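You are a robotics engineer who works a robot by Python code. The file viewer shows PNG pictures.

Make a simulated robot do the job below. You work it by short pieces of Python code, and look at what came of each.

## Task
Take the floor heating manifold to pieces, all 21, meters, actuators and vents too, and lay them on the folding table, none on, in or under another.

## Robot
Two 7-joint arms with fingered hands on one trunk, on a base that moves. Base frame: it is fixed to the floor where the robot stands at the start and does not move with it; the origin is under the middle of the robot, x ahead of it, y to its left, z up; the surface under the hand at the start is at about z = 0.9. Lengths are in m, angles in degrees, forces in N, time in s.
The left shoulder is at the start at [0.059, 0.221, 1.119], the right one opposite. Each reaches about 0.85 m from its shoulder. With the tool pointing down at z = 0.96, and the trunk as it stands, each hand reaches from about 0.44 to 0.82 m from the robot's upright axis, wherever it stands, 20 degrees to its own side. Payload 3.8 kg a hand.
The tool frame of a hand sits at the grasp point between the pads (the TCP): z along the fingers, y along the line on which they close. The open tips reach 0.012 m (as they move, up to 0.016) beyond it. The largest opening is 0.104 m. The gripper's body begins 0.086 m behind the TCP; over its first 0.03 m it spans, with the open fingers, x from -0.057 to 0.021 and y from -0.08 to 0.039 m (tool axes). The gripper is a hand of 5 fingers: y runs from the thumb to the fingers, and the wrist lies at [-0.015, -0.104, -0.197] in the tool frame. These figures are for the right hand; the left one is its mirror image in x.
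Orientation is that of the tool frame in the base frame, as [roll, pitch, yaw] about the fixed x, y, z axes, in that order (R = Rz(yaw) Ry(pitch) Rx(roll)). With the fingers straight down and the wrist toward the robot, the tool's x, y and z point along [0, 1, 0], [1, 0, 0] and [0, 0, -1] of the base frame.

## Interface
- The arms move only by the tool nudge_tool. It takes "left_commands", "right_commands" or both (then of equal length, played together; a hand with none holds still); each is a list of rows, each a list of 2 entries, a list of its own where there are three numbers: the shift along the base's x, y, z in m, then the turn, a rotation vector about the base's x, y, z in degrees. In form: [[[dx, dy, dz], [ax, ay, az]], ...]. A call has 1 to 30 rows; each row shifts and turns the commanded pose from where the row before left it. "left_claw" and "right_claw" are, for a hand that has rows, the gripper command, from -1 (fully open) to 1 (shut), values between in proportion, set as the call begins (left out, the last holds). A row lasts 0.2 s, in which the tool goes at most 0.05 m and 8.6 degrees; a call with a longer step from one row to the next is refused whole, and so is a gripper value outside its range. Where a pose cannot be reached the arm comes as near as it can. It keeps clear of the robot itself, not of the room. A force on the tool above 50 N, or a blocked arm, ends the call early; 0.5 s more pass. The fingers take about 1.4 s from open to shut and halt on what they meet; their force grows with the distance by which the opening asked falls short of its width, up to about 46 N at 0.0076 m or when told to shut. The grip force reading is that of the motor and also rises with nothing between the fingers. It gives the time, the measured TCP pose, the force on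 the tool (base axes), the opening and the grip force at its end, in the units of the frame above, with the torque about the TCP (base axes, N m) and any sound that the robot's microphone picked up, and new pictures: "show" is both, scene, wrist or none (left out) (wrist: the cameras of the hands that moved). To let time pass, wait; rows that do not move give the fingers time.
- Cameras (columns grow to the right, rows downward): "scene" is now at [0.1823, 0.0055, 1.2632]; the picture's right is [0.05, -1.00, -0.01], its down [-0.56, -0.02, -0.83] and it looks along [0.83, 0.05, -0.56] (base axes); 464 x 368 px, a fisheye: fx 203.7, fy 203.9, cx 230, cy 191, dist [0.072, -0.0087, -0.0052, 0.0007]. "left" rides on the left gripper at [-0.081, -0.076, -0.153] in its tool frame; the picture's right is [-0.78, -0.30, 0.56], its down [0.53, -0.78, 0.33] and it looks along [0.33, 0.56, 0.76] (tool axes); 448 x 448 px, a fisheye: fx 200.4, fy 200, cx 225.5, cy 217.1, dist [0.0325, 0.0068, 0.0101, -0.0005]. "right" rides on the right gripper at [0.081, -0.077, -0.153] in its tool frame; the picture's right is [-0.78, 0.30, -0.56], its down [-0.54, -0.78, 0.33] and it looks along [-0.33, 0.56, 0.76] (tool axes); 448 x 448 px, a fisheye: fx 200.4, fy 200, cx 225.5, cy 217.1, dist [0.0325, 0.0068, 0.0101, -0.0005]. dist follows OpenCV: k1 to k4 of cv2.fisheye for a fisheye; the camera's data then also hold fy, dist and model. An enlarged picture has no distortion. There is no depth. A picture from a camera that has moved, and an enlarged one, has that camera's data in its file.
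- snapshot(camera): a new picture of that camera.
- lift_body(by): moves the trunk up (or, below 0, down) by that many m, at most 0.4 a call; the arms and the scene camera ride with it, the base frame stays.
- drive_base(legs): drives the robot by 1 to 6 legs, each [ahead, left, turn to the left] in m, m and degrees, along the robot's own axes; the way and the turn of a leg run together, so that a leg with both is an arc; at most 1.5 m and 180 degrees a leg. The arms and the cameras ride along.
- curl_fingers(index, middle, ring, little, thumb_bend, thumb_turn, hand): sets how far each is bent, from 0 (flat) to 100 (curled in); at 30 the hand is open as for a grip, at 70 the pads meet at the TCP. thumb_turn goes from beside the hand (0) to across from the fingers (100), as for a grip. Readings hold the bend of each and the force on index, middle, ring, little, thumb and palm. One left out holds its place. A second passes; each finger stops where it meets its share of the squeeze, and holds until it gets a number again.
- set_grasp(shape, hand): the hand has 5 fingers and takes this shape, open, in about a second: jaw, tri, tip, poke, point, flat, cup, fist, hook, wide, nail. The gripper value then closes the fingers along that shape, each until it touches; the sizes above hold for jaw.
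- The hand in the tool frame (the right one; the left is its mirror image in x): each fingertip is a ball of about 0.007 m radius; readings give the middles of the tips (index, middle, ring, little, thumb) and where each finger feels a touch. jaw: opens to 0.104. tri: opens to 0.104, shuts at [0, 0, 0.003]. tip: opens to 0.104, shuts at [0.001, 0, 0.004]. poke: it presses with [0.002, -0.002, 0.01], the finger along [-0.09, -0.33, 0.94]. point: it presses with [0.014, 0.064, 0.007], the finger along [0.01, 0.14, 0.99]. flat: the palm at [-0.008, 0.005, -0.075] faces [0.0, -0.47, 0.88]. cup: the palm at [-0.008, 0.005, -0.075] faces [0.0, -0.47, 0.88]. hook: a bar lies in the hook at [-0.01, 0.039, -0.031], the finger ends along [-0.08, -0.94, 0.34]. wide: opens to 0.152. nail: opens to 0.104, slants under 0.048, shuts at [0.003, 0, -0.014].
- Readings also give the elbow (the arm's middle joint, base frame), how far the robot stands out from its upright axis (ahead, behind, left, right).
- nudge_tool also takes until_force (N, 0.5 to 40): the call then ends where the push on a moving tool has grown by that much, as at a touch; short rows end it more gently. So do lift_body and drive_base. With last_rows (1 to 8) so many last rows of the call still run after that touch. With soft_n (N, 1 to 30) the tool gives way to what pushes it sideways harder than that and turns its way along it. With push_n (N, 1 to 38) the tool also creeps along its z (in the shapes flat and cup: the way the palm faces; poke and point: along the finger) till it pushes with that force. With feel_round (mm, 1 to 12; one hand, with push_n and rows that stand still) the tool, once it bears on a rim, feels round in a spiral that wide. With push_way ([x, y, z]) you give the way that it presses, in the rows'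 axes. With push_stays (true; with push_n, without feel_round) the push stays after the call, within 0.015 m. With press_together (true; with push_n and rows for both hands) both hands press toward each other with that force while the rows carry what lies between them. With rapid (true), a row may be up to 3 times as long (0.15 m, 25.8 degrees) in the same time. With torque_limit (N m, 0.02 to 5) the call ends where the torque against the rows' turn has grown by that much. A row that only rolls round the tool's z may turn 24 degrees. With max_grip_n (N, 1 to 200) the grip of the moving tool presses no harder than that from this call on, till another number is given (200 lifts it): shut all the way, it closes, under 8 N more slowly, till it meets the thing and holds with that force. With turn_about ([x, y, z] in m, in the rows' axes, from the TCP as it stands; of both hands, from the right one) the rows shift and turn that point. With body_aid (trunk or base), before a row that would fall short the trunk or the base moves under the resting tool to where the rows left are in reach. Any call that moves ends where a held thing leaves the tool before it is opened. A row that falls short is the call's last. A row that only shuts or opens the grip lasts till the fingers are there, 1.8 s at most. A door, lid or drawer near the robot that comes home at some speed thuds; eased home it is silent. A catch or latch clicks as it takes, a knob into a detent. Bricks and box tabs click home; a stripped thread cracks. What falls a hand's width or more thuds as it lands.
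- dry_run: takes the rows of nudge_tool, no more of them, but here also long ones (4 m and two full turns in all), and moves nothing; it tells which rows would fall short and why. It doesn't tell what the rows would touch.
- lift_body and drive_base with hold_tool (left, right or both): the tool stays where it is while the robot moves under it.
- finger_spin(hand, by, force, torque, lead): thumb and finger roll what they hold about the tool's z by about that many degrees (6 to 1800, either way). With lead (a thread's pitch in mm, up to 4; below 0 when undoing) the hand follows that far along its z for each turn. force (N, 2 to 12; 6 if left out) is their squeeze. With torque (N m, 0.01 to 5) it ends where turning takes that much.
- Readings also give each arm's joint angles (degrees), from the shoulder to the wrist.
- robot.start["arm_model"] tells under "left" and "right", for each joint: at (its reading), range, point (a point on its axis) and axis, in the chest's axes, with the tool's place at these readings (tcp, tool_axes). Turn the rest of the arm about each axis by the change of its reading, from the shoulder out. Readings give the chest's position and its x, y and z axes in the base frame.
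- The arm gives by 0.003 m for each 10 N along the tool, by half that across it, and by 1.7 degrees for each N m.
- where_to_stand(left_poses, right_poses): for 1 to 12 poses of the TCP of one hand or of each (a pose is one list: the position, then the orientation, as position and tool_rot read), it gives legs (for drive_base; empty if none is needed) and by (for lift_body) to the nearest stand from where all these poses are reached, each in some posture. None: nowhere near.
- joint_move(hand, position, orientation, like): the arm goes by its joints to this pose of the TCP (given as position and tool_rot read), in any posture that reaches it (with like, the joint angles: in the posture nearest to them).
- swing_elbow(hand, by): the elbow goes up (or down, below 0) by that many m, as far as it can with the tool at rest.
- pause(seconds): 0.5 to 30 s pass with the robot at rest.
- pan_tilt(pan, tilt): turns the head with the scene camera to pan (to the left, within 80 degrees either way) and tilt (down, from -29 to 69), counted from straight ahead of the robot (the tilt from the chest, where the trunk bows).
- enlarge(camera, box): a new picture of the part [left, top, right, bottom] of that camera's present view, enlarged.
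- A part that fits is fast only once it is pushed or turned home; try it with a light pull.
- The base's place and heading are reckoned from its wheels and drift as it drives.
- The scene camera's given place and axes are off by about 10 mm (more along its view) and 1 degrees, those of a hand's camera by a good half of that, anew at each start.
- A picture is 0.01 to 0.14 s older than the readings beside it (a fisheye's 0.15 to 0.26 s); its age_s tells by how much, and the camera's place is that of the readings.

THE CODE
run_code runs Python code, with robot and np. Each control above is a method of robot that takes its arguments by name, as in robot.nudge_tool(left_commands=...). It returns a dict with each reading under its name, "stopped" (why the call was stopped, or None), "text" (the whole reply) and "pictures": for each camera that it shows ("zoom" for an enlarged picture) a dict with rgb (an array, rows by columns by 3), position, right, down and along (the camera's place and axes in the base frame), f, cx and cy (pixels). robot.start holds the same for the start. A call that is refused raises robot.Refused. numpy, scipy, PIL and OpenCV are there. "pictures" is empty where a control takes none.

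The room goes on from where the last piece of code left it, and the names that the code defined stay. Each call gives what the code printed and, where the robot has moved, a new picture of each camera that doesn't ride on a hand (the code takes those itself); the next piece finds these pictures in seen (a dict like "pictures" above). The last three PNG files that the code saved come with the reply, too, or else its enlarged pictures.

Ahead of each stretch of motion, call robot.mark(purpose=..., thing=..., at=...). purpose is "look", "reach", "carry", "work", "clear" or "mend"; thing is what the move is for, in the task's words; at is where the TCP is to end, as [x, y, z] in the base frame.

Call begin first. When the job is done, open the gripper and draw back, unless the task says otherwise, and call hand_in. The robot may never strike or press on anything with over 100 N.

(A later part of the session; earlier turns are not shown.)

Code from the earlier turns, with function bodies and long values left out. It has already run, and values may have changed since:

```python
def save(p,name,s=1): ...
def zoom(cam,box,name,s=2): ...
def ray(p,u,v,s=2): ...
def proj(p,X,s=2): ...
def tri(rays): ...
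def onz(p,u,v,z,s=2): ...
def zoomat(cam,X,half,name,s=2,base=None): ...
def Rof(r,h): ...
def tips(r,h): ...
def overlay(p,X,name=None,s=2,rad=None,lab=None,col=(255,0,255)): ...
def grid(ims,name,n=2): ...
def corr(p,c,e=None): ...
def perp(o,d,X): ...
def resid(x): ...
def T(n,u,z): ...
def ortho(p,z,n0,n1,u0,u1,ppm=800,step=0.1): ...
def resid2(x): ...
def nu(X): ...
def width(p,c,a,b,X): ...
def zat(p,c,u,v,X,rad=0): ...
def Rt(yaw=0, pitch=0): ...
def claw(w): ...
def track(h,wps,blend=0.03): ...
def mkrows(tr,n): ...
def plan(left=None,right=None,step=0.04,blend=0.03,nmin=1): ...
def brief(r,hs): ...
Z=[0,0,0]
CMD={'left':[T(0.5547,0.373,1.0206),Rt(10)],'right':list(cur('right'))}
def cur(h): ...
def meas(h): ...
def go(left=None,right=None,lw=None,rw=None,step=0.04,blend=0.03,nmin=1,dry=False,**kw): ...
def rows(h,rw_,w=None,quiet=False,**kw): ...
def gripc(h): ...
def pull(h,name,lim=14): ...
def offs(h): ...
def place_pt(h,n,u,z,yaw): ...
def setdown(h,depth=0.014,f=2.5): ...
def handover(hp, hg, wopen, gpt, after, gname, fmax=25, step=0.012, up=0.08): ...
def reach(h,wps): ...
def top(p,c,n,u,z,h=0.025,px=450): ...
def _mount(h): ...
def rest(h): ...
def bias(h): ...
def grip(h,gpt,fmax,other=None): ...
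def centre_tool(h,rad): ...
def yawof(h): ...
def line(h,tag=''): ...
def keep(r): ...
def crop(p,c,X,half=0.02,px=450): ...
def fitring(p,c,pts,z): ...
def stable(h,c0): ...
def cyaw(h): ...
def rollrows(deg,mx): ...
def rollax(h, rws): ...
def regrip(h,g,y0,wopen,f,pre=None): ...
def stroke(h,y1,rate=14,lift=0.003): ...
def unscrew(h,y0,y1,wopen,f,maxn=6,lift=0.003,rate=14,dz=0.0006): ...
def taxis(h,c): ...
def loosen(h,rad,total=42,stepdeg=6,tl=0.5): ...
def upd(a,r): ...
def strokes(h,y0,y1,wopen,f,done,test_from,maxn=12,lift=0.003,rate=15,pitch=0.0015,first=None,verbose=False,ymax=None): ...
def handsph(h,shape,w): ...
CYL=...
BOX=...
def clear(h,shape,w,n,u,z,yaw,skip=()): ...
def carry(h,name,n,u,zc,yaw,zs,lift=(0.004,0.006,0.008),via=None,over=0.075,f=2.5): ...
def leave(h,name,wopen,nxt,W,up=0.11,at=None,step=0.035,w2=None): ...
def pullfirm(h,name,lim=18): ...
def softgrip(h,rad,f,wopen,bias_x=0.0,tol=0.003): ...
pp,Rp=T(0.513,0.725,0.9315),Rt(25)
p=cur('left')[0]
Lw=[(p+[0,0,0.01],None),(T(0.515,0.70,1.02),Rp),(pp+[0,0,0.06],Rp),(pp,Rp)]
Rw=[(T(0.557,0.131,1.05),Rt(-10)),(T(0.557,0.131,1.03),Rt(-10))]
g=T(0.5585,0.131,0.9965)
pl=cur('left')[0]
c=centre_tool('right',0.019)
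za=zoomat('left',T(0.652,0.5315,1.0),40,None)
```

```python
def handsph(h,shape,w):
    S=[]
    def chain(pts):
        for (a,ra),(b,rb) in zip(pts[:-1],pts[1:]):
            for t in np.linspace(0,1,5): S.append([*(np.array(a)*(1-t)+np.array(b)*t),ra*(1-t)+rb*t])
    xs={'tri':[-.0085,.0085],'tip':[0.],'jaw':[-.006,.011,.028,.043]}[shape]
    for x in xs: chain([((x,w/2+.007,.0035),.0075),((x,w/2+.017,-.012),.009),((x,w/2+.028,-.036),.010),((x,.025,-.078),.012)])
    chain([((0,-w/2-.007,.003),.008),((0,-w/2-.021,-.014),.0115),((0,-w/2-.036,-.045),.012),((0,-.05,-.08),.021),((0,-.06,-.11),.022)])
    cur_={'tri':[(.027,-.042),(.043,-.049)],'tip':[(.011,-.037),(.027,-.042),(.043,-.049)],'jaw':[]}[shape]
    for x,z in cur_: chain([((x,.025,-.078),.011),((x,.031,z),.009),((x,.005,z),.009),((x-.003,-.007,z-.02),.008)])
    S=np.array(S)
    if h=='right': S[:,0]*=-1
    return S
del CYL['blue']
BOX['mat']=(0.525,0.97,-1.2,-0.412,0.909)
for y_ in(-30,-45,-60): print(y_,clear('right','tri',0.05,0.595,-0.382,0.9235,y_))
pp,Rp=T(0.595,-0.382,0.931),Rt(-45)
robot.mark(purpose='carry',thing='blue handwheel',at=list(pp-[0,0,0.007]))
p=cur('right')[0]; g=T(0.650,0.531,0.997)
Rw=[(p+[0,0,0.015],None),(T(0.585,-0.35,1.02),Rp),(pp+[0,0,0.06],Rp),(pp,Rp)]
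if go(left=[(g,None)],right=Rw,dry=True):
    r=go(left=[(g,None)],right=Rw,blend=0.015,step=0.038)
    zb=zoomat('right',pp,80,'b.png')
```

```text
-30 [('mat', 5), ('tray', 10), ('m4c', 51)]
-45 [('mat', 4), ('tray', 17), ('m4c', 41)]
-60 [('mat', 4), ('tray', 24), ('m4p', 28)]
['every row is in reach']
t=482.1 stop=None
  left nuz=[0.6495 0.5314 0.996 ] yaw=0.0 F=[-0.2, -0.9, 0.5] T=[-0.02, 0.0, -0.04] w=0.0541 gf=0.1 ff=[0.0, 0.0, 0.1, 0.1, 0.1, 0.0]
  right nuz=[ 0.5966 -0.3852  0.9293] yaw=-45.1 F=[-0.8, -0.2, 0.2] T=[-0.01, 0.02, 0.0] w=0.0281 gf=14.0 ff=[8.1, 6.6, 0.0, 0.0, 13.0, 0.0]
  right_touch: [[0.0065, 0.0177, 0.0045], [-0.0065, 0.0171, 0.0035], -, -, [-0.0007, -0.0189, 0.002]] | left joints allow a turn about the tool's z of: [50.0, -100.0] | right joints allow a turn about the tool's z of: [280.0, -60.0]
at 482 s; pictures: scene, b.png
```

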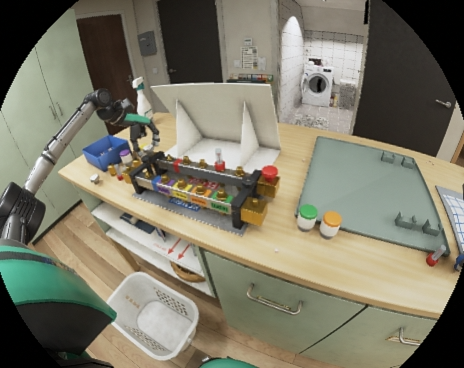

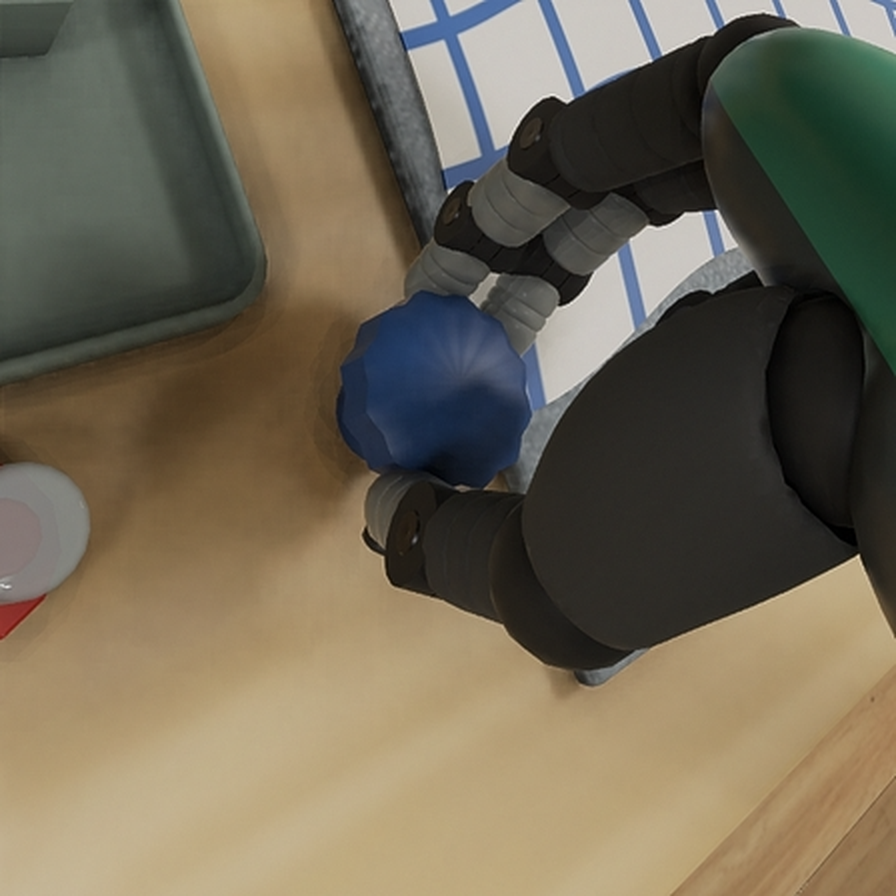

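```python
if setdown('right',0.012,3):
    CYL['bluep']=(0.596,-0.385,.0195,.929)
    pr=cur('right')[0]
    robot.mark(purpose='reach',thing='thermometer',at=list(g))
    r=go(right=[(pr,None)],left=[(g,None)],rw=0.048,lw=0,max_grip_n=9,nmin=3)
    zb=zoomat('right',pp,80,'b.png')
    gr=T(0.655,0.131,0.9965)
    r=go(right=[(pr+[0,0,0.10],None),(T(0.64,0.10,1.05),Rt(0)),(gr+[0,0,0.05],Rt(0)),(gr+[0,0,0.033],Rt(0))],left=[(g,None)],rw=0.055,lw=0,max_grip_n=9,step=0.04,blend=0.015); c=centre_tool('left',0.018); line('left','c=%s'%c)
    za=zoomat('right',gr,40,None); top(za,'r',0.655,0.131,0.998,h=0.03,px=600).save('a.png'); print(nu(cur('right')[0]),nu(rest('right')[0]))
    if abs(c[0])<0.004:
        r=rows('left',[(Z,Z)]*2,w=0,max_grip_n=20,quiet=True); line('left')
        ok=pullfirm('left','thermometer',16); print(ok)
    zc=zoomat('scene',T(0.6,-0.33,0.92),18,'c.png')
```

```text
down right [ 0.5954 -0.3826  0.924 ] touch [0.5, -1.2, 0.5] [ 0.597  -0.3789  0.9204]
t=485.5 stop=None
  left nuz=[0.6496 0.5316 0.9959] yaw=-0.1 F=[0.5, -0.1, -0.2] T=[-0.01, 0.0, 0.0] w=0.0331 gf=9.3 ff=[3.6, 4.2, 0.1, 0.0, 7.1, 0.1]
  right nuz=[ 0.5958 -0.3818  0.9251] yaw=-45.1 F=[0.5, -0.6, -0.2] T=[0.03, 0.0, 0.01] w=0.0480 gf=0.1 ff=[0.0, 0.0, 0.0, 0.0, 0.0, 0.1]
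  left_mean force: [0.38, -0.14, -0.06] | left_touch: [[-0.0064, 0.019, 0.004], [0.0062, 0.0193, 0.0046], -, -, [-0.0003, -0.0169, 0.002]] | right_mean force: [-0.11, -0.05, 0.39] | left joints allow a turn about the tool's z of: [50.0, -100.0] | right joints allow a turn about the tool's z of: [280.0, -60.0]
t=489.2 stop=None
  left nuz=[0.6498 0.5317 0.9959] yaw=-0.1 F=[1.8, -0.2, 0.1] T=[0.02, 0.0, -0.04] w=0.0326 gf=9.1 ff=[4.3, 4.8, 0.0, 0.1, 6.9, 0.0]
  right nuz=[0.6536 0.132  1.0293] yaw=-0.3 F=[0.5, -1.1, 0.0] T=[0.0, 0.02, -0.02] w=0.0544 gf=0.2 ff=[0.0, 0.0, 0.0, 0.0, 0.0, 0.0]
  left_touch: [[-0.006, 0.0193, 0.0047], [0.0062, 0.0188, 0.0041], -, -, [0.0, -0.0169, 0.0037]] | left joints allow a turn about the tool's z of: [50.0, -100.0] | right joints allow a turn about the tool's z of: [30.0, -50.0]
c=[-0.0016  0.001   0.    ] t=489.2 None [0.6498 0.5317 0.9959] yaw -0.1 F [1.8, -0.2, 0.1] Tz -0.04 w 0.0326 [4.3, 4.8, 0.0, 0.1, 6.9] [-0.008   0.0237  0.0085  0.0223 -0.0009 -0.0225] 
[0.655  0.131  1.0295] [0.6529 0.1323 1.0291]
 t=489.9 None [0.6495 0.5317 0.9959] yaw 0.0 F [0.9, -0.6, 0.6] Tz 0.05 w 0.0302 [9.1, 9.9, 0.1, 0.0, 17.9] [-0.008   0.0237  0.0085  0.0223  0.0001 -0.0227] 
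pull t=492.8 None [0.6495 0.5318 1.0226] yaw -0.1 F [-0.3, 0.2, -1.5] Tz 0.02 w 0.0292 [9.4, 9.4, 0.0, 0.1, 17.8] [-0.0089  0.0223  0.0093  0.0219 -0.0016 -0.0221] pop
True
at 493 s; pictures: scene, b.png, a.png, c.png
```

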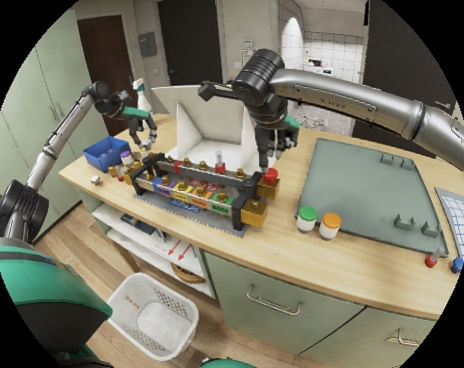

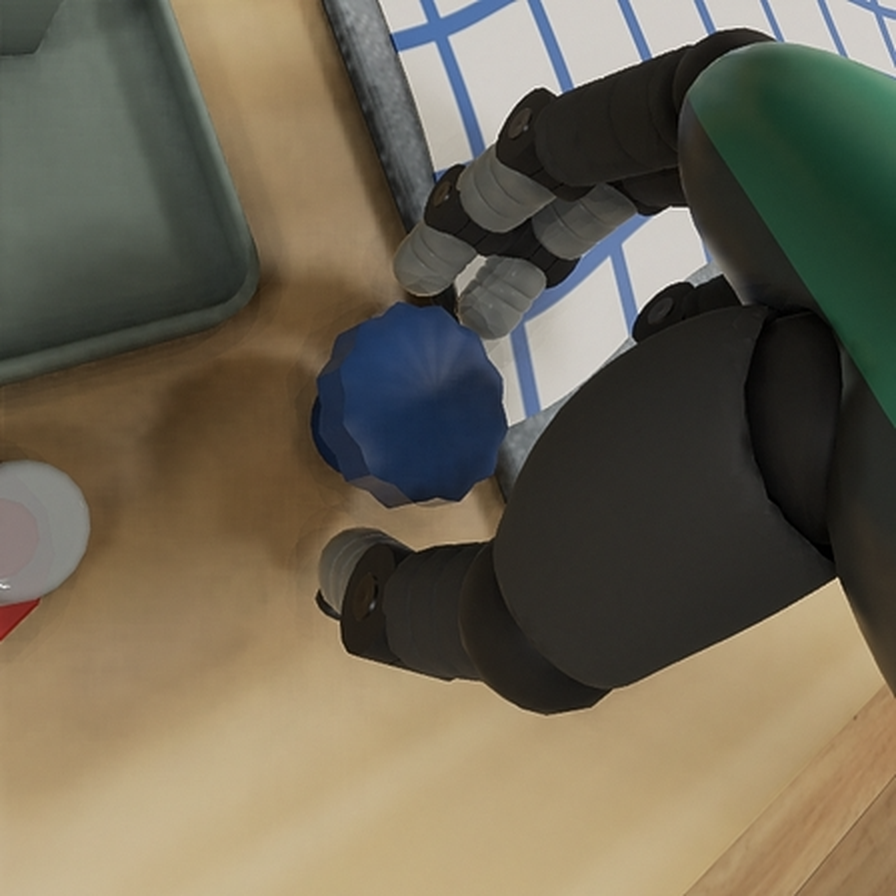

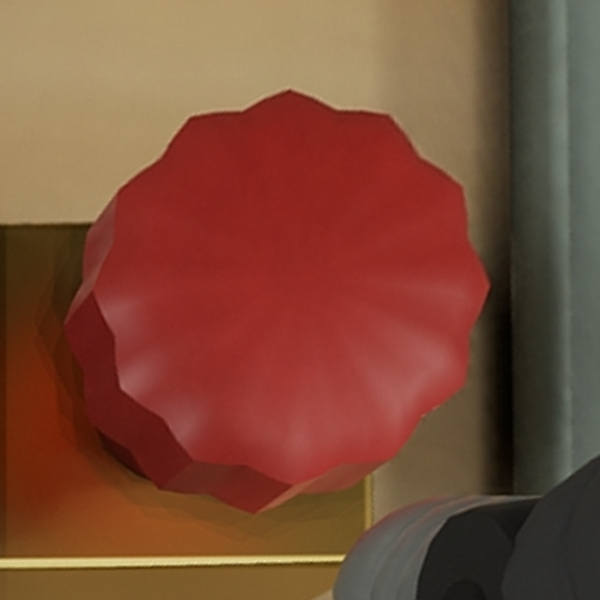

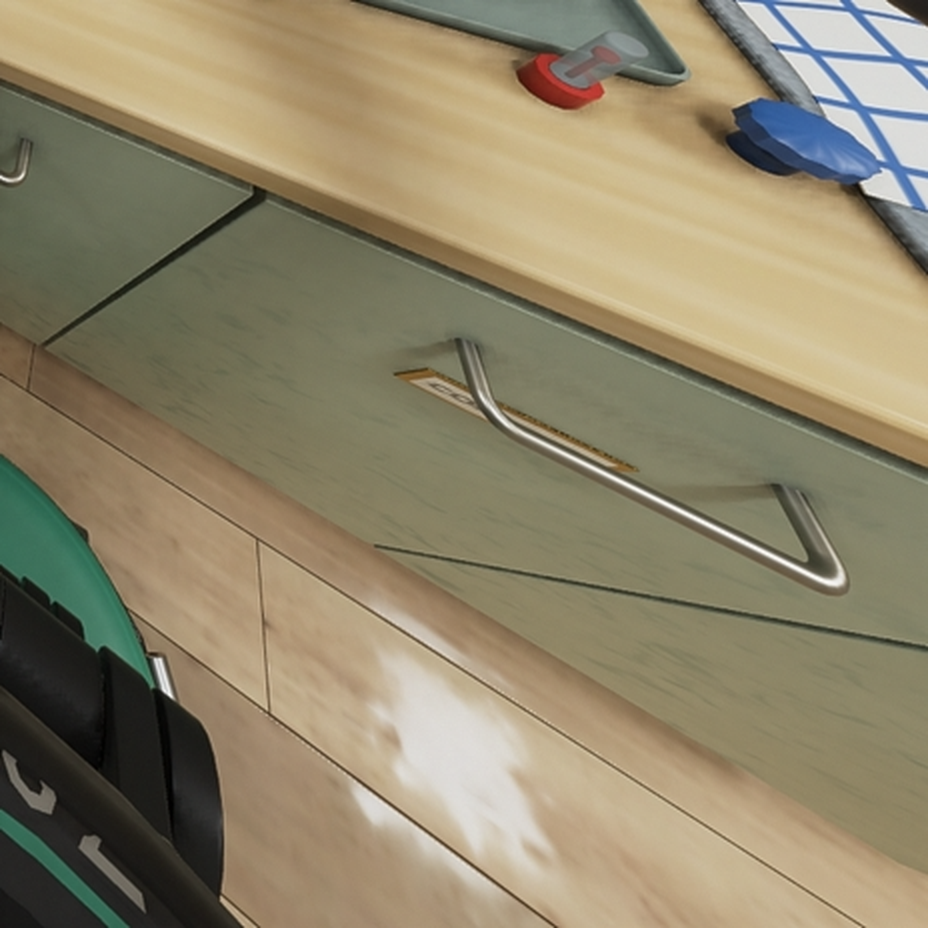

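```python
del CYL['thF']
BOX['bluebox']=(0.56,0.74,0.748,0.95,0.968)
for n_,u_ in[(0.508,0.672)]:
    for y_ in(-30,-15,0,15,30,45,60): print(n_,u_,y_,clear('left','tri',0.048,n_,u_,0.9245,y_))
CYL['thFp']=(0.508,0.672,.0185,.929)
for n_,u_ in[(0.503,0.585),(0.503,0.625)]:
    for y_ in(-30,-15,0,15,30,45,60,80): print('m3',n_,u_,y_,clear('left','tri',0.038,n_,u_,0.9135,y_))
for y_ in(-30,-45,-60): print('red',y_,clear('right','tri',0.048,0.592,-0.10,0.9245,y_))
```

```text
0.508 0.672 -30 [('m2p', 6), ('m2c', 19), ('ventFc', 20)]
0.508 0.672 -15 [('m2p', 5), ('ventF', 15), ('m2c', 18)]
0.508 0.672 0 [('ventF', 8), ('ventFc', 12), ('m2p', 13)]
0.508 0.672 15 [('ventF', 8), ('ventFc', 12), ('thNp', 20)]
0.508 0.672 30 [('ventF', 7), ('ventFc', 11), ('thNp', 12)]
0.508 0.672 45 [('thNp', 2), ('ventF', 12), ('ventFc', 18)]
0.508 0.672 60 [('thNp', -5), ('ventF', 22), ('ventFc', 29)]
m3 0.503 0.585 -30 [('blockN', -9), ('m1', 11), ('m1c', 18)]
m3 0.503 0.585 -15 [('blockN', 2), ('m1', 8), ('m1c', 14)]
m3 0.503 0.585 0 [('m1', 7), ('blockN', 12), ('m1c', 14)]
m3 0.503 0.585 15 [('m1', 6), ('m1c', 13), ('blockN', 21)]
m3 0.503 0.585 30 [('m1', 10), ('m1c', 14), ('m2p', 23)]
m3 0.503 0.585 45 [('m1c', 20), ('m1', 20), ('m2p', 23)]
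m3 0.503 0.585 60 [('thFp', 21), ('m2p', 26), ('m1c', 28)]
m3 0.503 0.585 80 [('thFp', 18), ('blockN', 25), ('clampL', 27)]
m3 0.503 0.625 -30 [('m2p', 9), ('m1', 14), ('thFp', 17)]
m3 0.503 0.625 -15 [('m2p', 11), ('m1', 13), ('m2c', 15)]
m3 0.503 0.625 0 [('m2p', 7), ('m2c', 14), ('m1', 17)]
m3 0.503 0.625 15 [('m2p', 7), ('thFp', 11), ('m2c', 14)]
m3 0.503 0.625 30 [('thFp', 3), ('m2p', 9), ('m2c', 14)]
m3 0.503 0.625 45 [('thFp', -6), ('m2p', 18), ('m2c', 19)]
m3 0.503 0.625 60 [('thFp', -9), ('m2c', 26), ('m2p', 29)]
m3 0.503 0.625 80 [('thFp', -9), ('blockN', 30), ('thNp', 33)]
red -30 [('tray', 1), ('orange', 34), ('green', 79)]
red -45 [('tray', 1), ('orange', 23), ('green', 64)]
red -60 [('tray', 3), ('orange', 10), ('green', 50)]
at 493 s; pictures: none, as the robot has not moved
```

```python
pp,Rp=T(0.507,0.673,0.9315),Rt(15)
robot.mark(purpose='carry',thing='thermometer',at=list(pp-[0,0,0.007]))
p=cur('left')[0]; g=T(0.6565,0.1313,0.9965)
Lw=[(p+[0,0,0.012],None),(T(0.515,0.66,1.025),Rp),(pp+[0,0,0.07],Rp),(pp,Rp)]
if go(left=Lw,right=[(g,None)],dry=True):
    r=go(left=Lw,right=[(g,None)],blend=0.015,step=0.03)
    if setdown('left',0.012,3):
        pl=cur('left')[0]
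        robot.mark(purpose='reach',thing='red handwheel',at=list(g))
        r=go(left=[(pl,None)],right=[(g,None)],lw=0.047,rw=0,max_grip_n=9,nmin=3)
        r=go(left=[(pl+[0,0,0.11],None),(T(0.56,0.58,1.06),Rt(0))],right=[(g,None)],lw=0.042,rw=0,max_grip_n=9,step=0.035); c=centre_tool('right',0.019); line('right','c=%s'%c)
        if abs(c[0])<0.004:
            r=rows('right',[(Z,Z)]*2,w=0,max_grip_n=20,quiet=True); line('right')
            ok=pullfirm('right','red handwheel',16); print(ok)
    zc=zoomat('scene',T(0.54,0.66,0.92),22,'c.png')
```

```text
['every row is in reach']
t=495.3 stop=None
  left nuz=[0.5049 0.6733 0.9306] yaw=15.2 F=[0.6, -0.6, 0.3] T=[0.02, 0.03, 0.03] w=0.0288 gf=20.2 ff=[8.6, 8.7, 0.1, 0.0, 17.4, 0.0]
  right nuz=[0.6573 0.1323 0.9953] yaw=-0.4 F=[-0.7, 0.3, -0.2] T=[0.02, 0.02, -0.02] w=0.0544 gf=0.0 ff=[0.0, 0.0, 0.0, 0.0, 0.1, 0.1]
  left_touch: [[-0.0071, 0.0188, 0.004], [0.0063, 0.0184, 0.0043], -, -, [-0.0002, -0.0172, 0.0032]] | left joints allow a turn about the tool's z of: [50.0, -90.0] | right joints allow a turn about the tool's z of: [30.0, -50.0]
  down left [0.5055 0.6735 0.9262] touch [-0.2, -0.2, 1.6] [0.5066 0.6692 0.9225]
t=498.9 stop=None
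  left nuz=[0.5066 0.6735 0.9258] yaw=15.2 F=[-1.5, -0.8, -0.7] T=[0.01, -0.01, 0.0] w=0.0470 gf=0.1 ff=[0.0, 0.0, 0.1, 0.0, 0.0, 0.0]
  right nuz=[0.6572 0.1322 0.9953] yaw=-0.5 F=[-1.1, 0.6, -0.2] T=[-0.02, 0.01, -0.04] w=0.0318 gf=6.4 ff=[2.6, 2.3, 0.1, 0.1, 5.9, 0.0]
  left_mean force: [-0.16, -0.02, 0.39] | right_mean force: [-0.11, 0.06, 0.04] | right_touch: [[0.0072, 0.0158, 0.0047], [-0.0062, 0.0174, 0.0027], -, -, [-0.0012, -0.0195, 0.003]] | left joints allow a turn about the tool's z of: [50.0, -120.0] | right joints allow a turn about the tool's z of: [30.0, -50.0]
t=500.9 stop=None
  left nuz=[0.5572 0.583  1.0613] yaw=0.0 F=[-0.4, -0.7, 0.2] T=[-0.02, 0.04, 0.01] w=0.0424 gf=0.0 ff=[0.1, 0.1, 0.1, 0.1, 0.0, 0.0]
  right nuz=[0.6571 0.1323 0.9952] yaw=-0.6 F=[-0.8, 0.5, 0.0] T=[-0.01, -0.02, -0.05] w=0.0322 gf=6.1 ff=[2.9, 2.5, 0.0, 0.0, 5.8, 0.0]
  right_touch: [[0.0073, 0.0161, 0.0042], [-0.0056, 0.0169, 0.0031], -, -, [-0.0012, -0.0198, 0.0034]] | left joints allow a turn about the tool's z of: [50.0, -160.0] | right joints allow a turn about the tool's z of: [30.0, -50.0]
c=[-0.0014 -0.0015  0.    ] t=500.9 None [0.6571 0.1323 0.9952] yaw -0.6 F [-0.8, 0.5, 0.0] Tz -0.05 w 0.0322 [2.9, 2.5, 0.0, 0.0, 5.8] [ 0.009   0.0207 -0.008   0.0221  0.001  -0.0259] 
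 t=501.6 None [0.6573 0.1324 0.9952] yaw -0.4 F [0.2, 0.5, 0.1] Tz 0.0 w 0.0307 [6.3, 5.8, 0.0, 0.0, 12.8] [ 0.009   0.0206 -0.0087  0.0209 -0.0002 -0.0245] 
pull t=504.5 None [0.6568 0.1309 1.0216] yaw -0.4 F [0.0, -0.1, 0.5] Tz 0.0 w 0.0267 [9.7, 9.5, 0.1, 0.0, 18.7] [ 0.009   0.0206 -0.0072  0.0212 -0.0002 -0.0245] pop
True
at 505 s; pictures: scene, c.png
```

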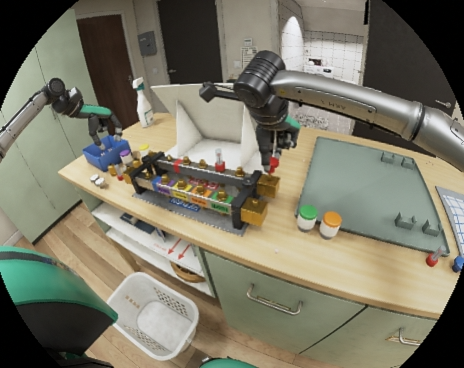

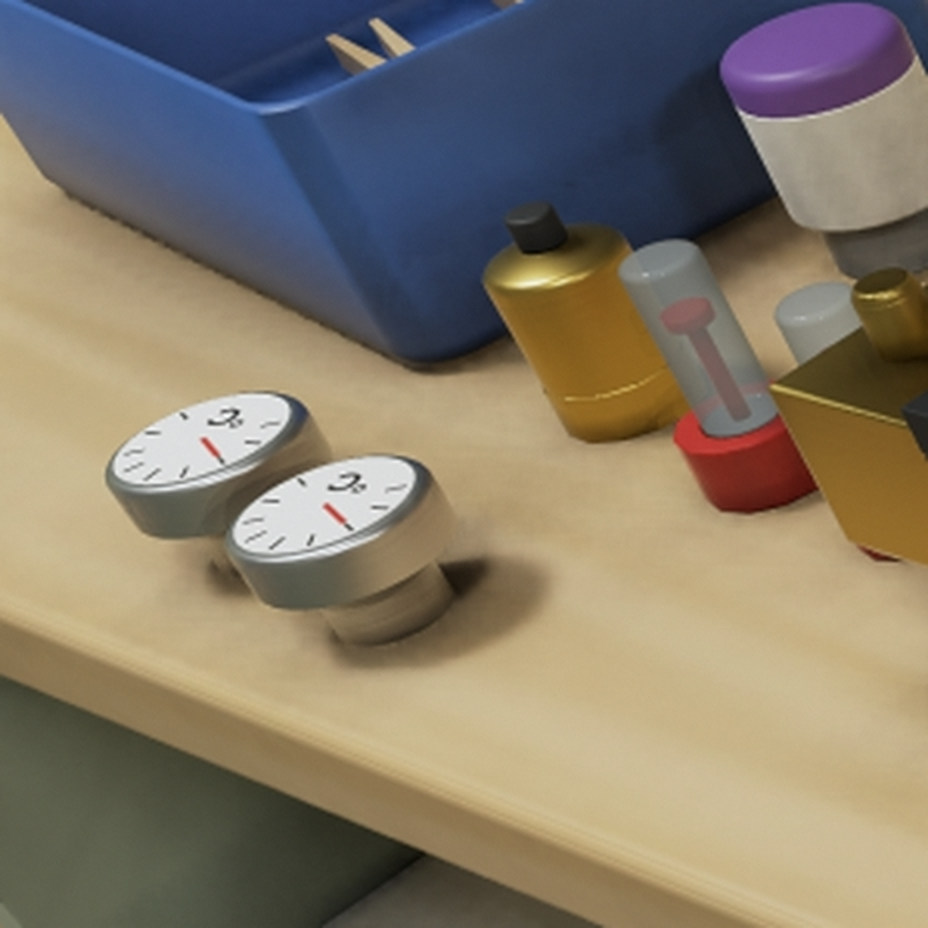

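```python
del CYL['red']
pp,Rp=T(0.591,-0.099,0.9315),Rt(-55)
robot.mark(purpose='carry',thing='red handwheel',at=list(pp-[0,0,0.007]))
p=cur('right')[0]; g=T(0.654,0.266,0.986)
Rw=[(p+[0,0,0.012],None),(T(0.595,-0.085,1.025),Rp),(pp+[0,0,0.07],Rp),(pp,Rp)]
Lw=[(T(0.645,0.30,1.06),Rt(-15)),(g+[0,0,0.074],Rt(-15)),(g+[0,0,0.049],Rt(-15))]
if go(left=Lw,right=Rw,dry=True):
    r=go(left=Lw,right=Rw,blend=0.015,step=0.032)
    za=zoomat('left',g,36,None); top(za,'l',0.654,0.266,0.991,h=0.03,px=600).save('a.png'); print(nu(cur('left')[0]),nu(rest('left')[0]))
    ok=setdown('right',0.012,3)
    zb=zoomat('right',pp,80,'b.png')
```

```text
['every row is in reach']
t=507.7 stop=None
  left nuz=[0.6541 0.2664 1.034 ] yaw=-14.9 F=[0.3, -0.1, -1.2] T=[-0.04, 0.0, 0.03] w=0.0424 gf=0.0 ff=[0.0, 0.0, 0.1, 0.0, 0.1, 0.1]
  right nuz=[ 0.5901 -0.0995  0.9302] yaw=-55.6 F=[-1.0, 0.1, -0.9] T=[0.0, -0.02, 0.04] w=0.0267 gf=20.9 ff=[9.8, 9.6, 0.0, 0.0, 18.3, 0.0]
  right_touch: [[0.0073, 0.0164, 0.004], [-0.0064, 0.0168, 0.0039], -, -, [-0.0002, -0.0198, 0.0027]] | left joints allow a turn about the tool's z of: [100.0, -160.0] | right joints allow a turn about the tool's z of: [250.0, -110.0]
[0.654 0.266 1.035] [0.654  0.2668 1.0327]
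  down right [ 0.5925 -0.0971  0.9258] touch [-0.3, 0.1, 1.0] [ 0.595  -0.0931  0.9224]
at 509 s; pictures: scene, a.png, b.png
```

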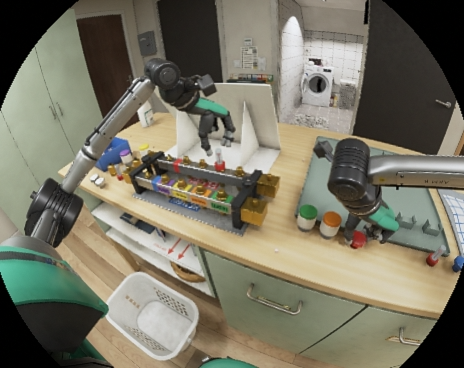

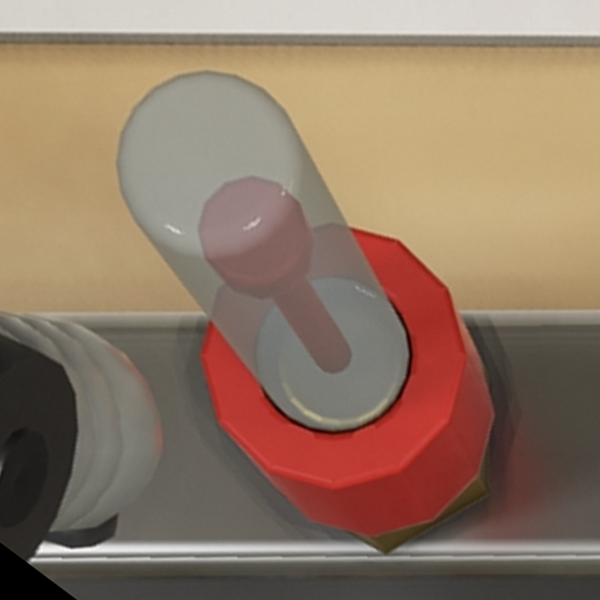

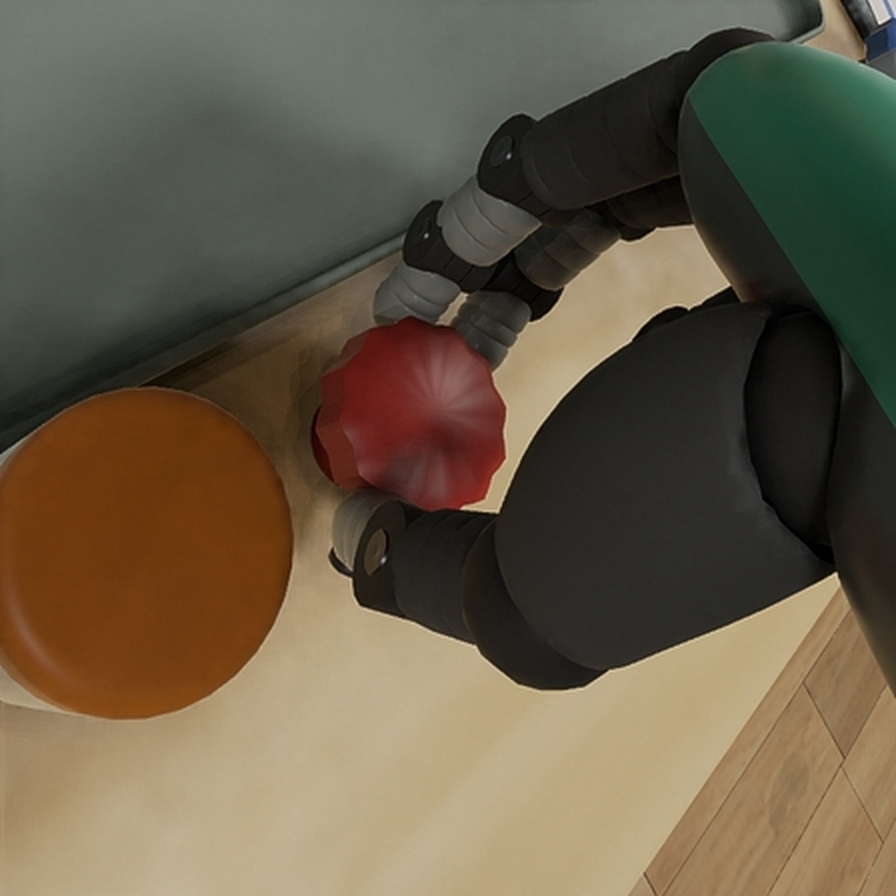

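```python
CYL['redp']=(0.592,-0.097,.0195,.929)
g=T(0.6535,0.2665,0.987)
robot.mark(purpose='reach',thing='flow meter',at=list(g))
pr=cur('right')[0]
r=go(right=[(pr,None)],left=[(g+[0,0,0.02],None)],rw=0.048,step=0.012,nmin=3)
r=go(right=[(pr+[0,0,0.105],None),(T(0.59,-0.06,1.05),Rt(-20))],left=[(g,None)],rw=0.048,step=0.035)
ok=softgrip('left',0.013,19,0.036) and pullfirm('left','flow meter'); print(ok)
g=T(0.607,0.1665,0.993)
for y0,y1 in((-30,60),(-15,70),(-45,45),(0,90),(-15,100)):
    print(y0,y1,reach('right',[(g+[0,0,0.05],Rt(0)),(g,Rt(y0)),(g,Rt(20)),(g,Rt(y1))]))
```

```text
t=510.3 stop=None
  left nuz=[0.6544 0.266  1.0074] yaw=-14.9 F=[-0.7, 0.0, 0.6] T=[-0.02, -0.01, 0.02] w=0.0424 gf=0.1 ff=[0.0, 0.1, 0.0, 0.1, 0.0, 0.0]
  right nuz=[ 0.593  -0.0972  0.9253] yaw=-55.5 F=[-0.4, -1.0, 0.2] T=[-0.01, -0.02, 0.02] w=0.0430 gf=0.0 ff=[0.1, 0.1, 0.0, 0.1, 0.0, 0.1]
  left joints allow a turn about the tool's z of: [110.0, -170.0] | right joints allow a turn about the tool's z of: [250.0, -110.0]
t=512.6 stop=None
  left nuz=[0.6547 0.2678 0.9871] yaw=-14.9 F=[-0.2, 0.1, 0.3] T=[0.01, -0.02, 0.03] w=0.0424 gf=0.0 ff=[0.0, 0.0, 0.0, 0.0, 0.0, 0.0]
  right nuz=[ 0.5899 -0.0608  1.0505] yaw=-20.6 F=[-0.1, -1.2, -0.6] T=[0.01, 0.02, -0.01] w=0.0475 gf=0.1 ff=[0.0, 0.0, 0.0, 0.1, 0.1, 0.1]
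  left joints allow a turn about the tool's z of: [140.0, -170.0] | right joints allow a turn about the tool's z of: [110.0, -70.0]
soft c=[-0.0024  0.0003  0.0004] t=514.9 None [0.6532 0.2675 0.9858] yaw -15.0 F [1.3, 0.0, 0.0] Tz 0.01 w 0.0185 [2.9, 3.3, 0.0, 0.0, 4.8] [-0.0087  0.0182  0.0089  0.0155  0.0001 -0.0184] 
firm c=[-0.0025  0.0011 -0.0003] t=515.4 None [0.6532 0.2679 0.9854] yaw -14.8 F [2.8, 0.3, 0.0] Tz 0.02 w 0.0198 [6.3, 6.9, 0.0, 0.1, 11.8] [-0.0087  0.0182  0.0083  0.0157 -0.0004 -0.0169] 
pull t=518.2 None [0.6542 0.2678 1.0111] yaw -14.9 F [0.1, -0.9, 0.3] Tz 0.0 w 0.0191 [7.8, 5.1, 0.0, 0.1, 13.4] [-0.008   0.0182  0.0088  0.0144 -0.0014 -0.0169] pop
True
-30 60 hort: row 11 (row 11: joint 2 at its end (1 is at the shoulder); short by 0.007 m and 3.0 degrees; another posture of
-15 70 ok
-45 45 hort: row 11, 12, 13 (row 11: joint 2 at its end (1 is at the shoulder); short by 0.008 m and 7.0 degrees; another po
0 90 hort: row 18, 19, 20, 21 (row 18: joint 7 at its end (1 is at the shoulder); short by 0.001 m and 6.0 degrees; anothe
-15 100 hort: row 20, 21, 22, 23, 24, 25 (row 20: joint 7 at its end (1 is at the shoulder); short by 0.001 m and 6.0 degrees
at 518 s; pictures: scene
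```

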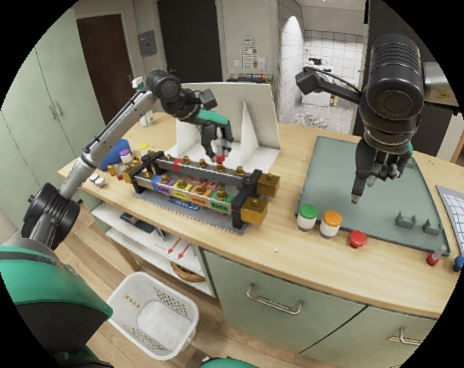

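```python
del CYL['m3']
print(clear('left','tri',0.038,0.505,0.583,0.9135,45))
if carry('left','flow meter',0.505,0.583,0.9125,45,1.035,lift=None):
    CYL['m3p']=(0.505,0.583,.0075,.957); CYL['m3c']=(0.505,0.583,.0135,.918)
    gk=T(0.603,0.4965,0.9925)
    r=leave('left','flow meter',0.04,'clamp knob',[(gk+[0,0,0.055],Rt(-15))],up=0.115,at=gk)
    zc=zoomat('scene',T(0.54,0.63,0.92),26,'c.png')
    za=zoomat('left',gk,36,'b.png'); top(za,'l',0.603,0.4965,0.994,h=0.03,px=600).save('a.png'); print(nu(cur('left')[0]),nu(rest('left')[0]))
```

```text
[('m1', 17), ('m1c', 18), ('m2p', 23)]
['every row is in reach']
t=521.8 stop=None
  left nuz=[0.5039 0.5835 0.9187] yaw=45.2 F=[-0.6, -0.9, -0.5] T=[0.03, 0.0, 0.01] w=0.0175 gf=13.0 ff=[6.3, 6.7, 0.0, 0.0, 11.9, 0.0]
  left_touch: [[-0.0085, 0.013, 0.0039], [0.007, 0.011, 0.0046], -, -, [-0.001, -0.0125, 0.0028]] | left joints allow a turn about the tool's z of: [130.0, -80.0]
  down left [0.506  0.5824 0.914 ] touch [-0.7, -1.0, 1.0] [0.5093 0.5799 0.9108]
t=528.1 stop=None
  left nuz=[0.6031 0.497  1.0468] yaw=-14.8 F=[0.0, 0.3, 0.3] T=[0.0, 0.02, 0.02] w=0.0405 gf=0.1 ff=[0.0, 0.0, 0.0, 0.1, 0.1, 0.0]
  left joints allow a turn about the tool's z of: [50.0, -90.0]
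[0.603  0.4965 1.0475] [0.6039 0.4986 1.0476]
at 528 s; pictures: scene, c.png, b.png, a.png
```

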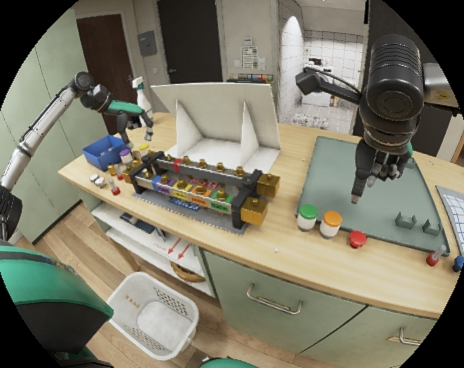

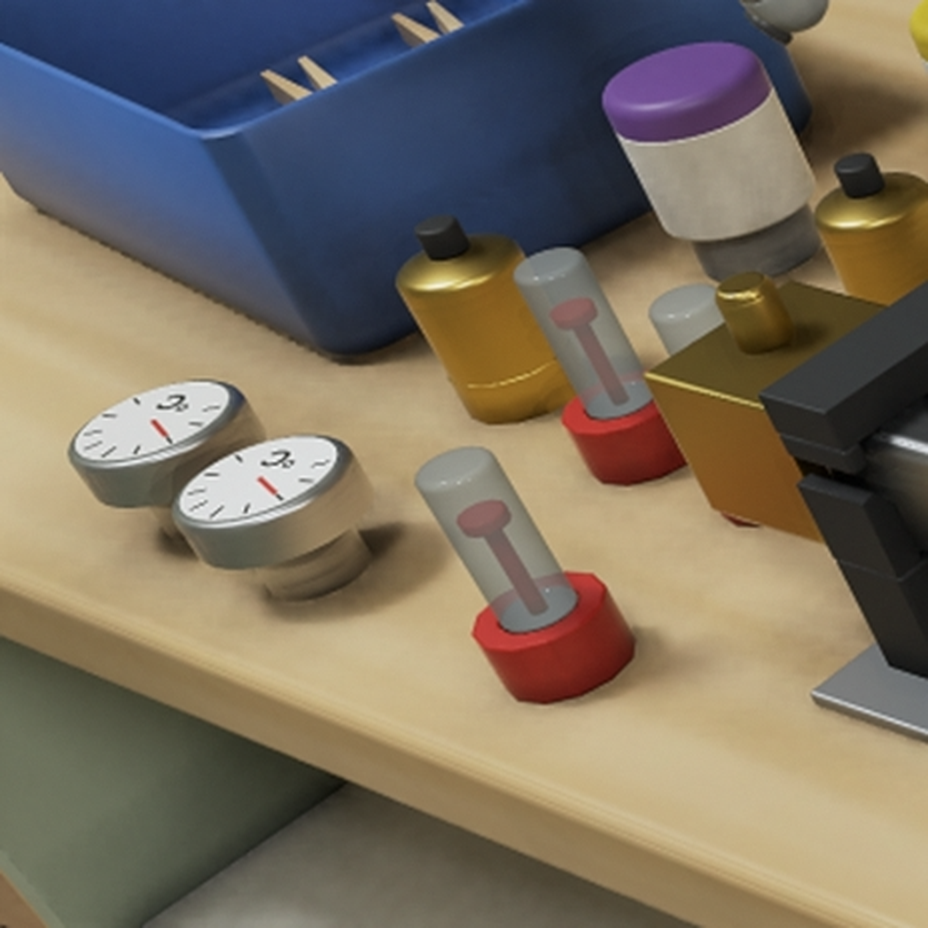

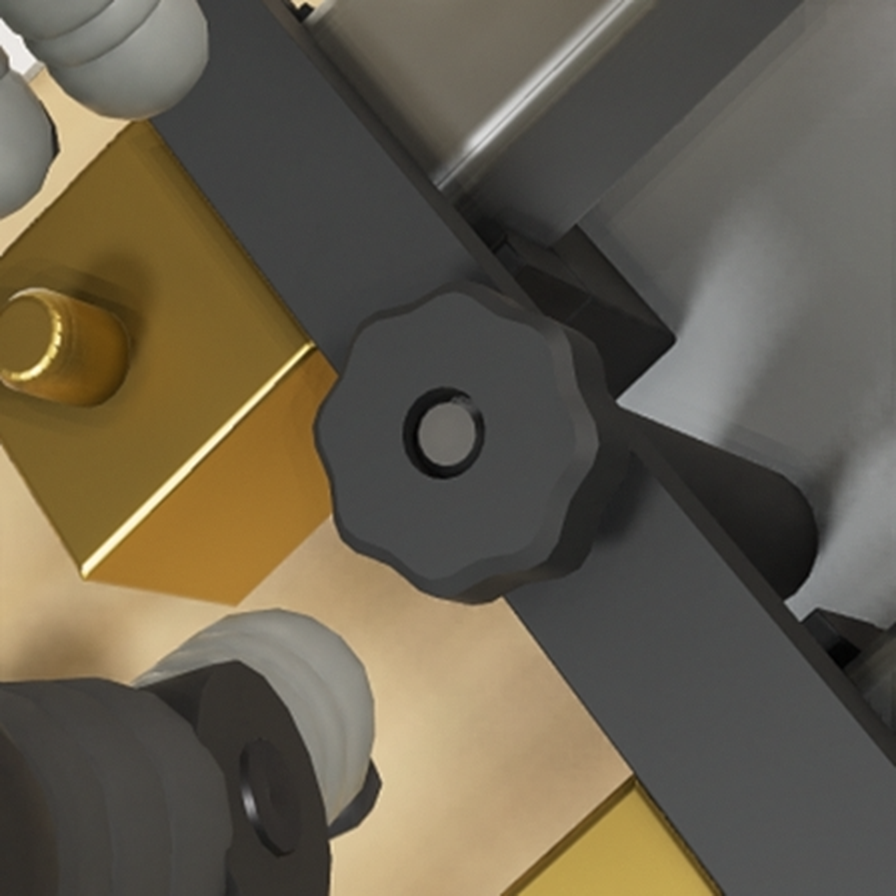

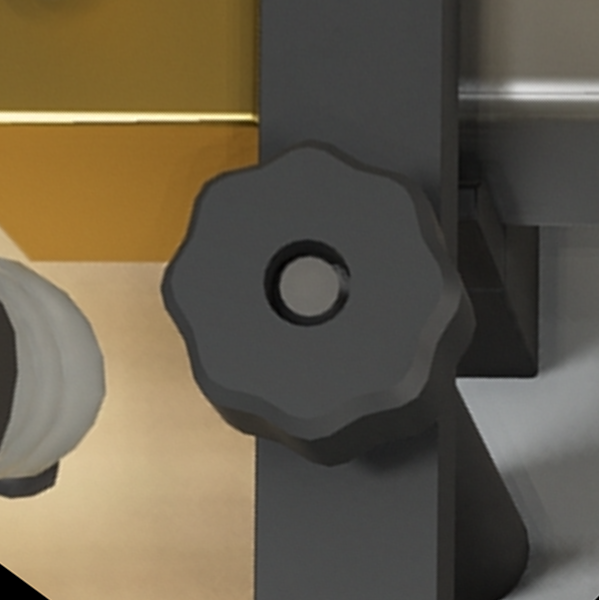

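```python
KL_before=T(0.603+0.0013,0.4965-0.0012,0.994)
robot.mark(purpose='reach',thing='clamp knob',at=list(T(0.607,0.1665,0.9925)))
r=keep(robot.drive_base(legs=[[0,0,22]],hold_tool='left')); brief(r,['left','right']); print(r['robot x, y, heading'],r['left_joint angles'],r['right_joint angles'])
for h in('left','right'): CMD[h]=list(meas(h)); print(nu(rest(h)[0]))
r=keep(robot.pan_tilt(pan=6,tilt=32))
zl=zoomat('left',T(0.603,0.4965,0.994),36,None); zr=zoomat('right',T(0.607,0.1665,0.994),36,None)
grid([top(zl,'l',0.603,0.4965,0.994,h=0.03,px=600),top(zr,'r',0.607,0.1665,0.994,h=0.03,px=600)],'a.png')
rr=robot.snapshot(camera='right')['pictures']['right']; save(rr,'b.png',2)
```

```text
t=531.7 stop=None
  left nuz=[0.6058 0.4952 1.0472] yaw=-14.9 F=[-0.2, 0.0, -1.3] T=[0.03, -0.02, 0.0] w=0.0405 gf=0.0 ff=[0.0, 0.1, 0.1, 0.1, 0.1, 0.0]
  right nuz=[0.5656 0.1218 1.0513] yaw=1.5 F=[0.0, 0.3, -0.8] T=[-0.02, 0.02, -0.01] w=0.0475 gf=0.2 ff=[0.1, 0.0, 0.1, 0.0, 0.0, 0.0]
[0.0892, -0.0643, 1.9] [88.0, 41.5, -40.7, 61.2, 75.6, -87.1, -24.6] [135.9, 23.6, -104.3, 108.4, -95.1, 88.7, -79.2]
[0.605  0.4966 1.0465]
[0.5652 0.121  1.0511]
at 533 s; pictures: scene, a.png, b.png
```

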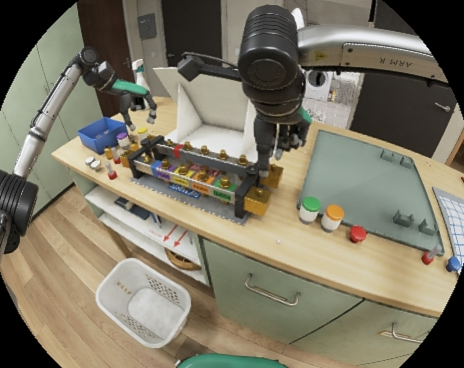

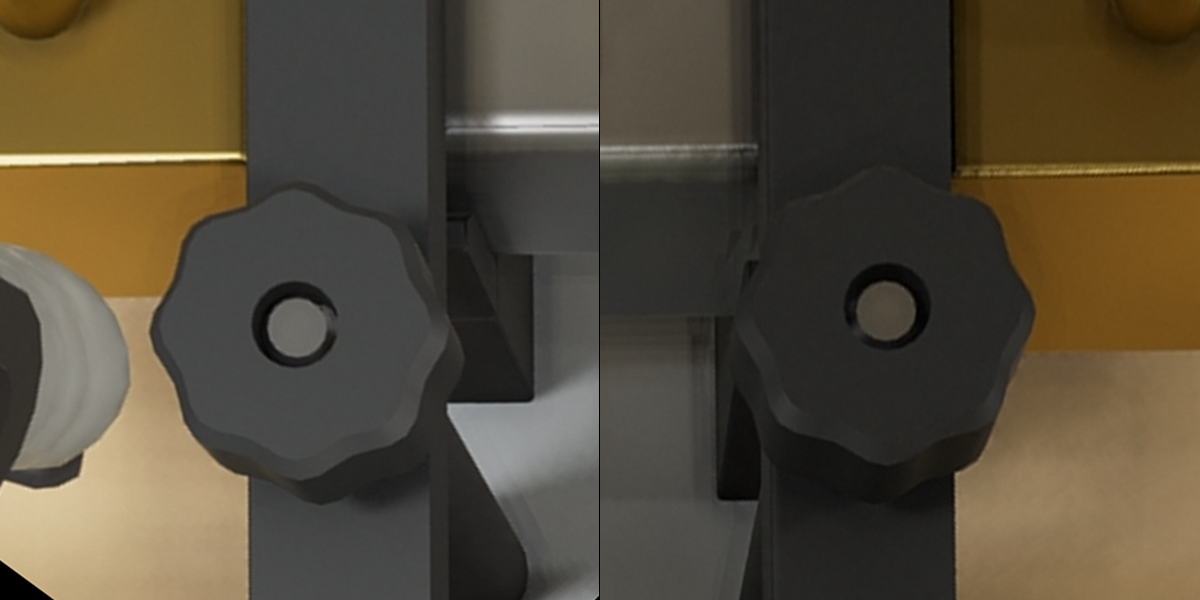

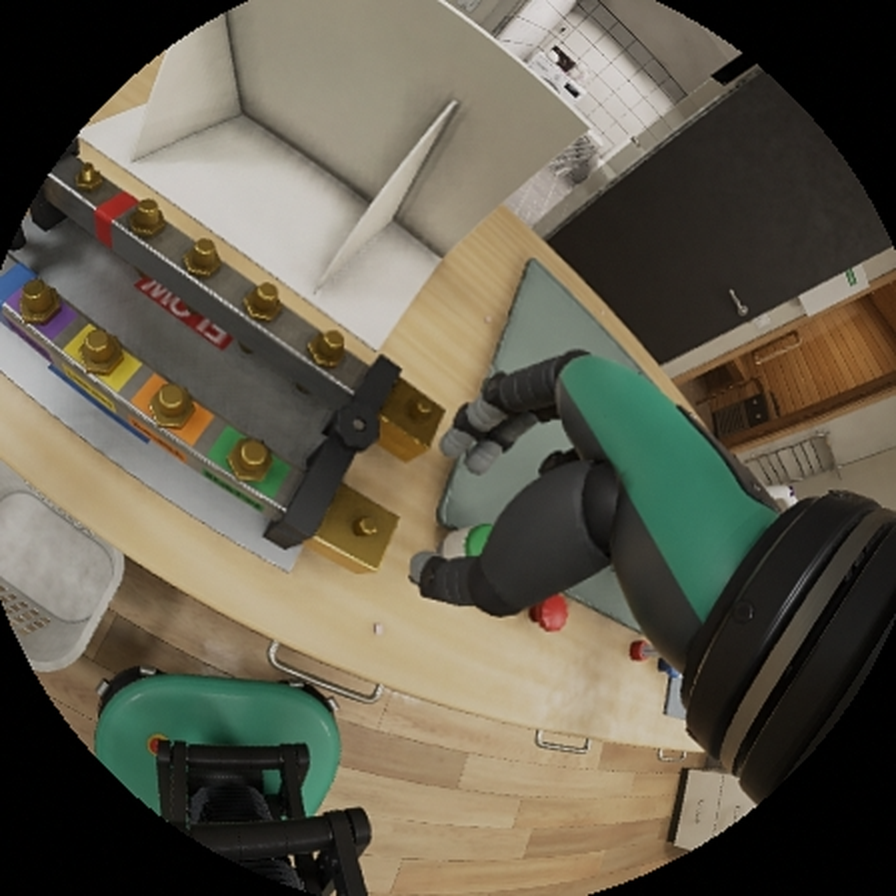

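```python
gL=T(0.603,0.4983,0.9935); gR=T(0.6066,0.1675,0.9935)
for y0,y1 in((-30,90),(-45,100),(-60,100),(-30,110)):
    print('L',y0,y1,reach('left',[(gL+[0,0,0.04],Rt(0)),(gL,Rt(y0)),(gL,Rt(30)),(gL,Rt(y1))]))
    print('R',y0,y1,reach('right',[(gR+[0,0,0.04],Rt(0)),(gR,Rt(y0)),(gR,Rt(30)),(gR,Rt(y1))]))
```

```text
L -30 90 ok
R -30 90 hort: row 22, 23, 24 (row 22: joint 7 at its end (1 is at the shoulder); short by 0.0 m and 4.0 degrees; another post
L -45 100 ok
R -45 100 hort: row 26, 27, 28, 29, 30 (row 26: joint 7 at its end (1 is at the shoulder); short by 0.0 m and 3.0 degrees; anot
L -60 100 ok
R -60 100 hort: row 27, 28, 29, 30 (row 27: joint 7 at its end (1 is at the shoulder); short by 0.0 m and 7.0 degrees; another 
L -30 110 ok
R -30 110 hort: row 22, 23, 24, 25, 26, 27 (row 22: joint 7 at its end (1 is at the shoulder); short by 0.0 m and 7.0 degrees;
at 533 s; pictures: scene
```

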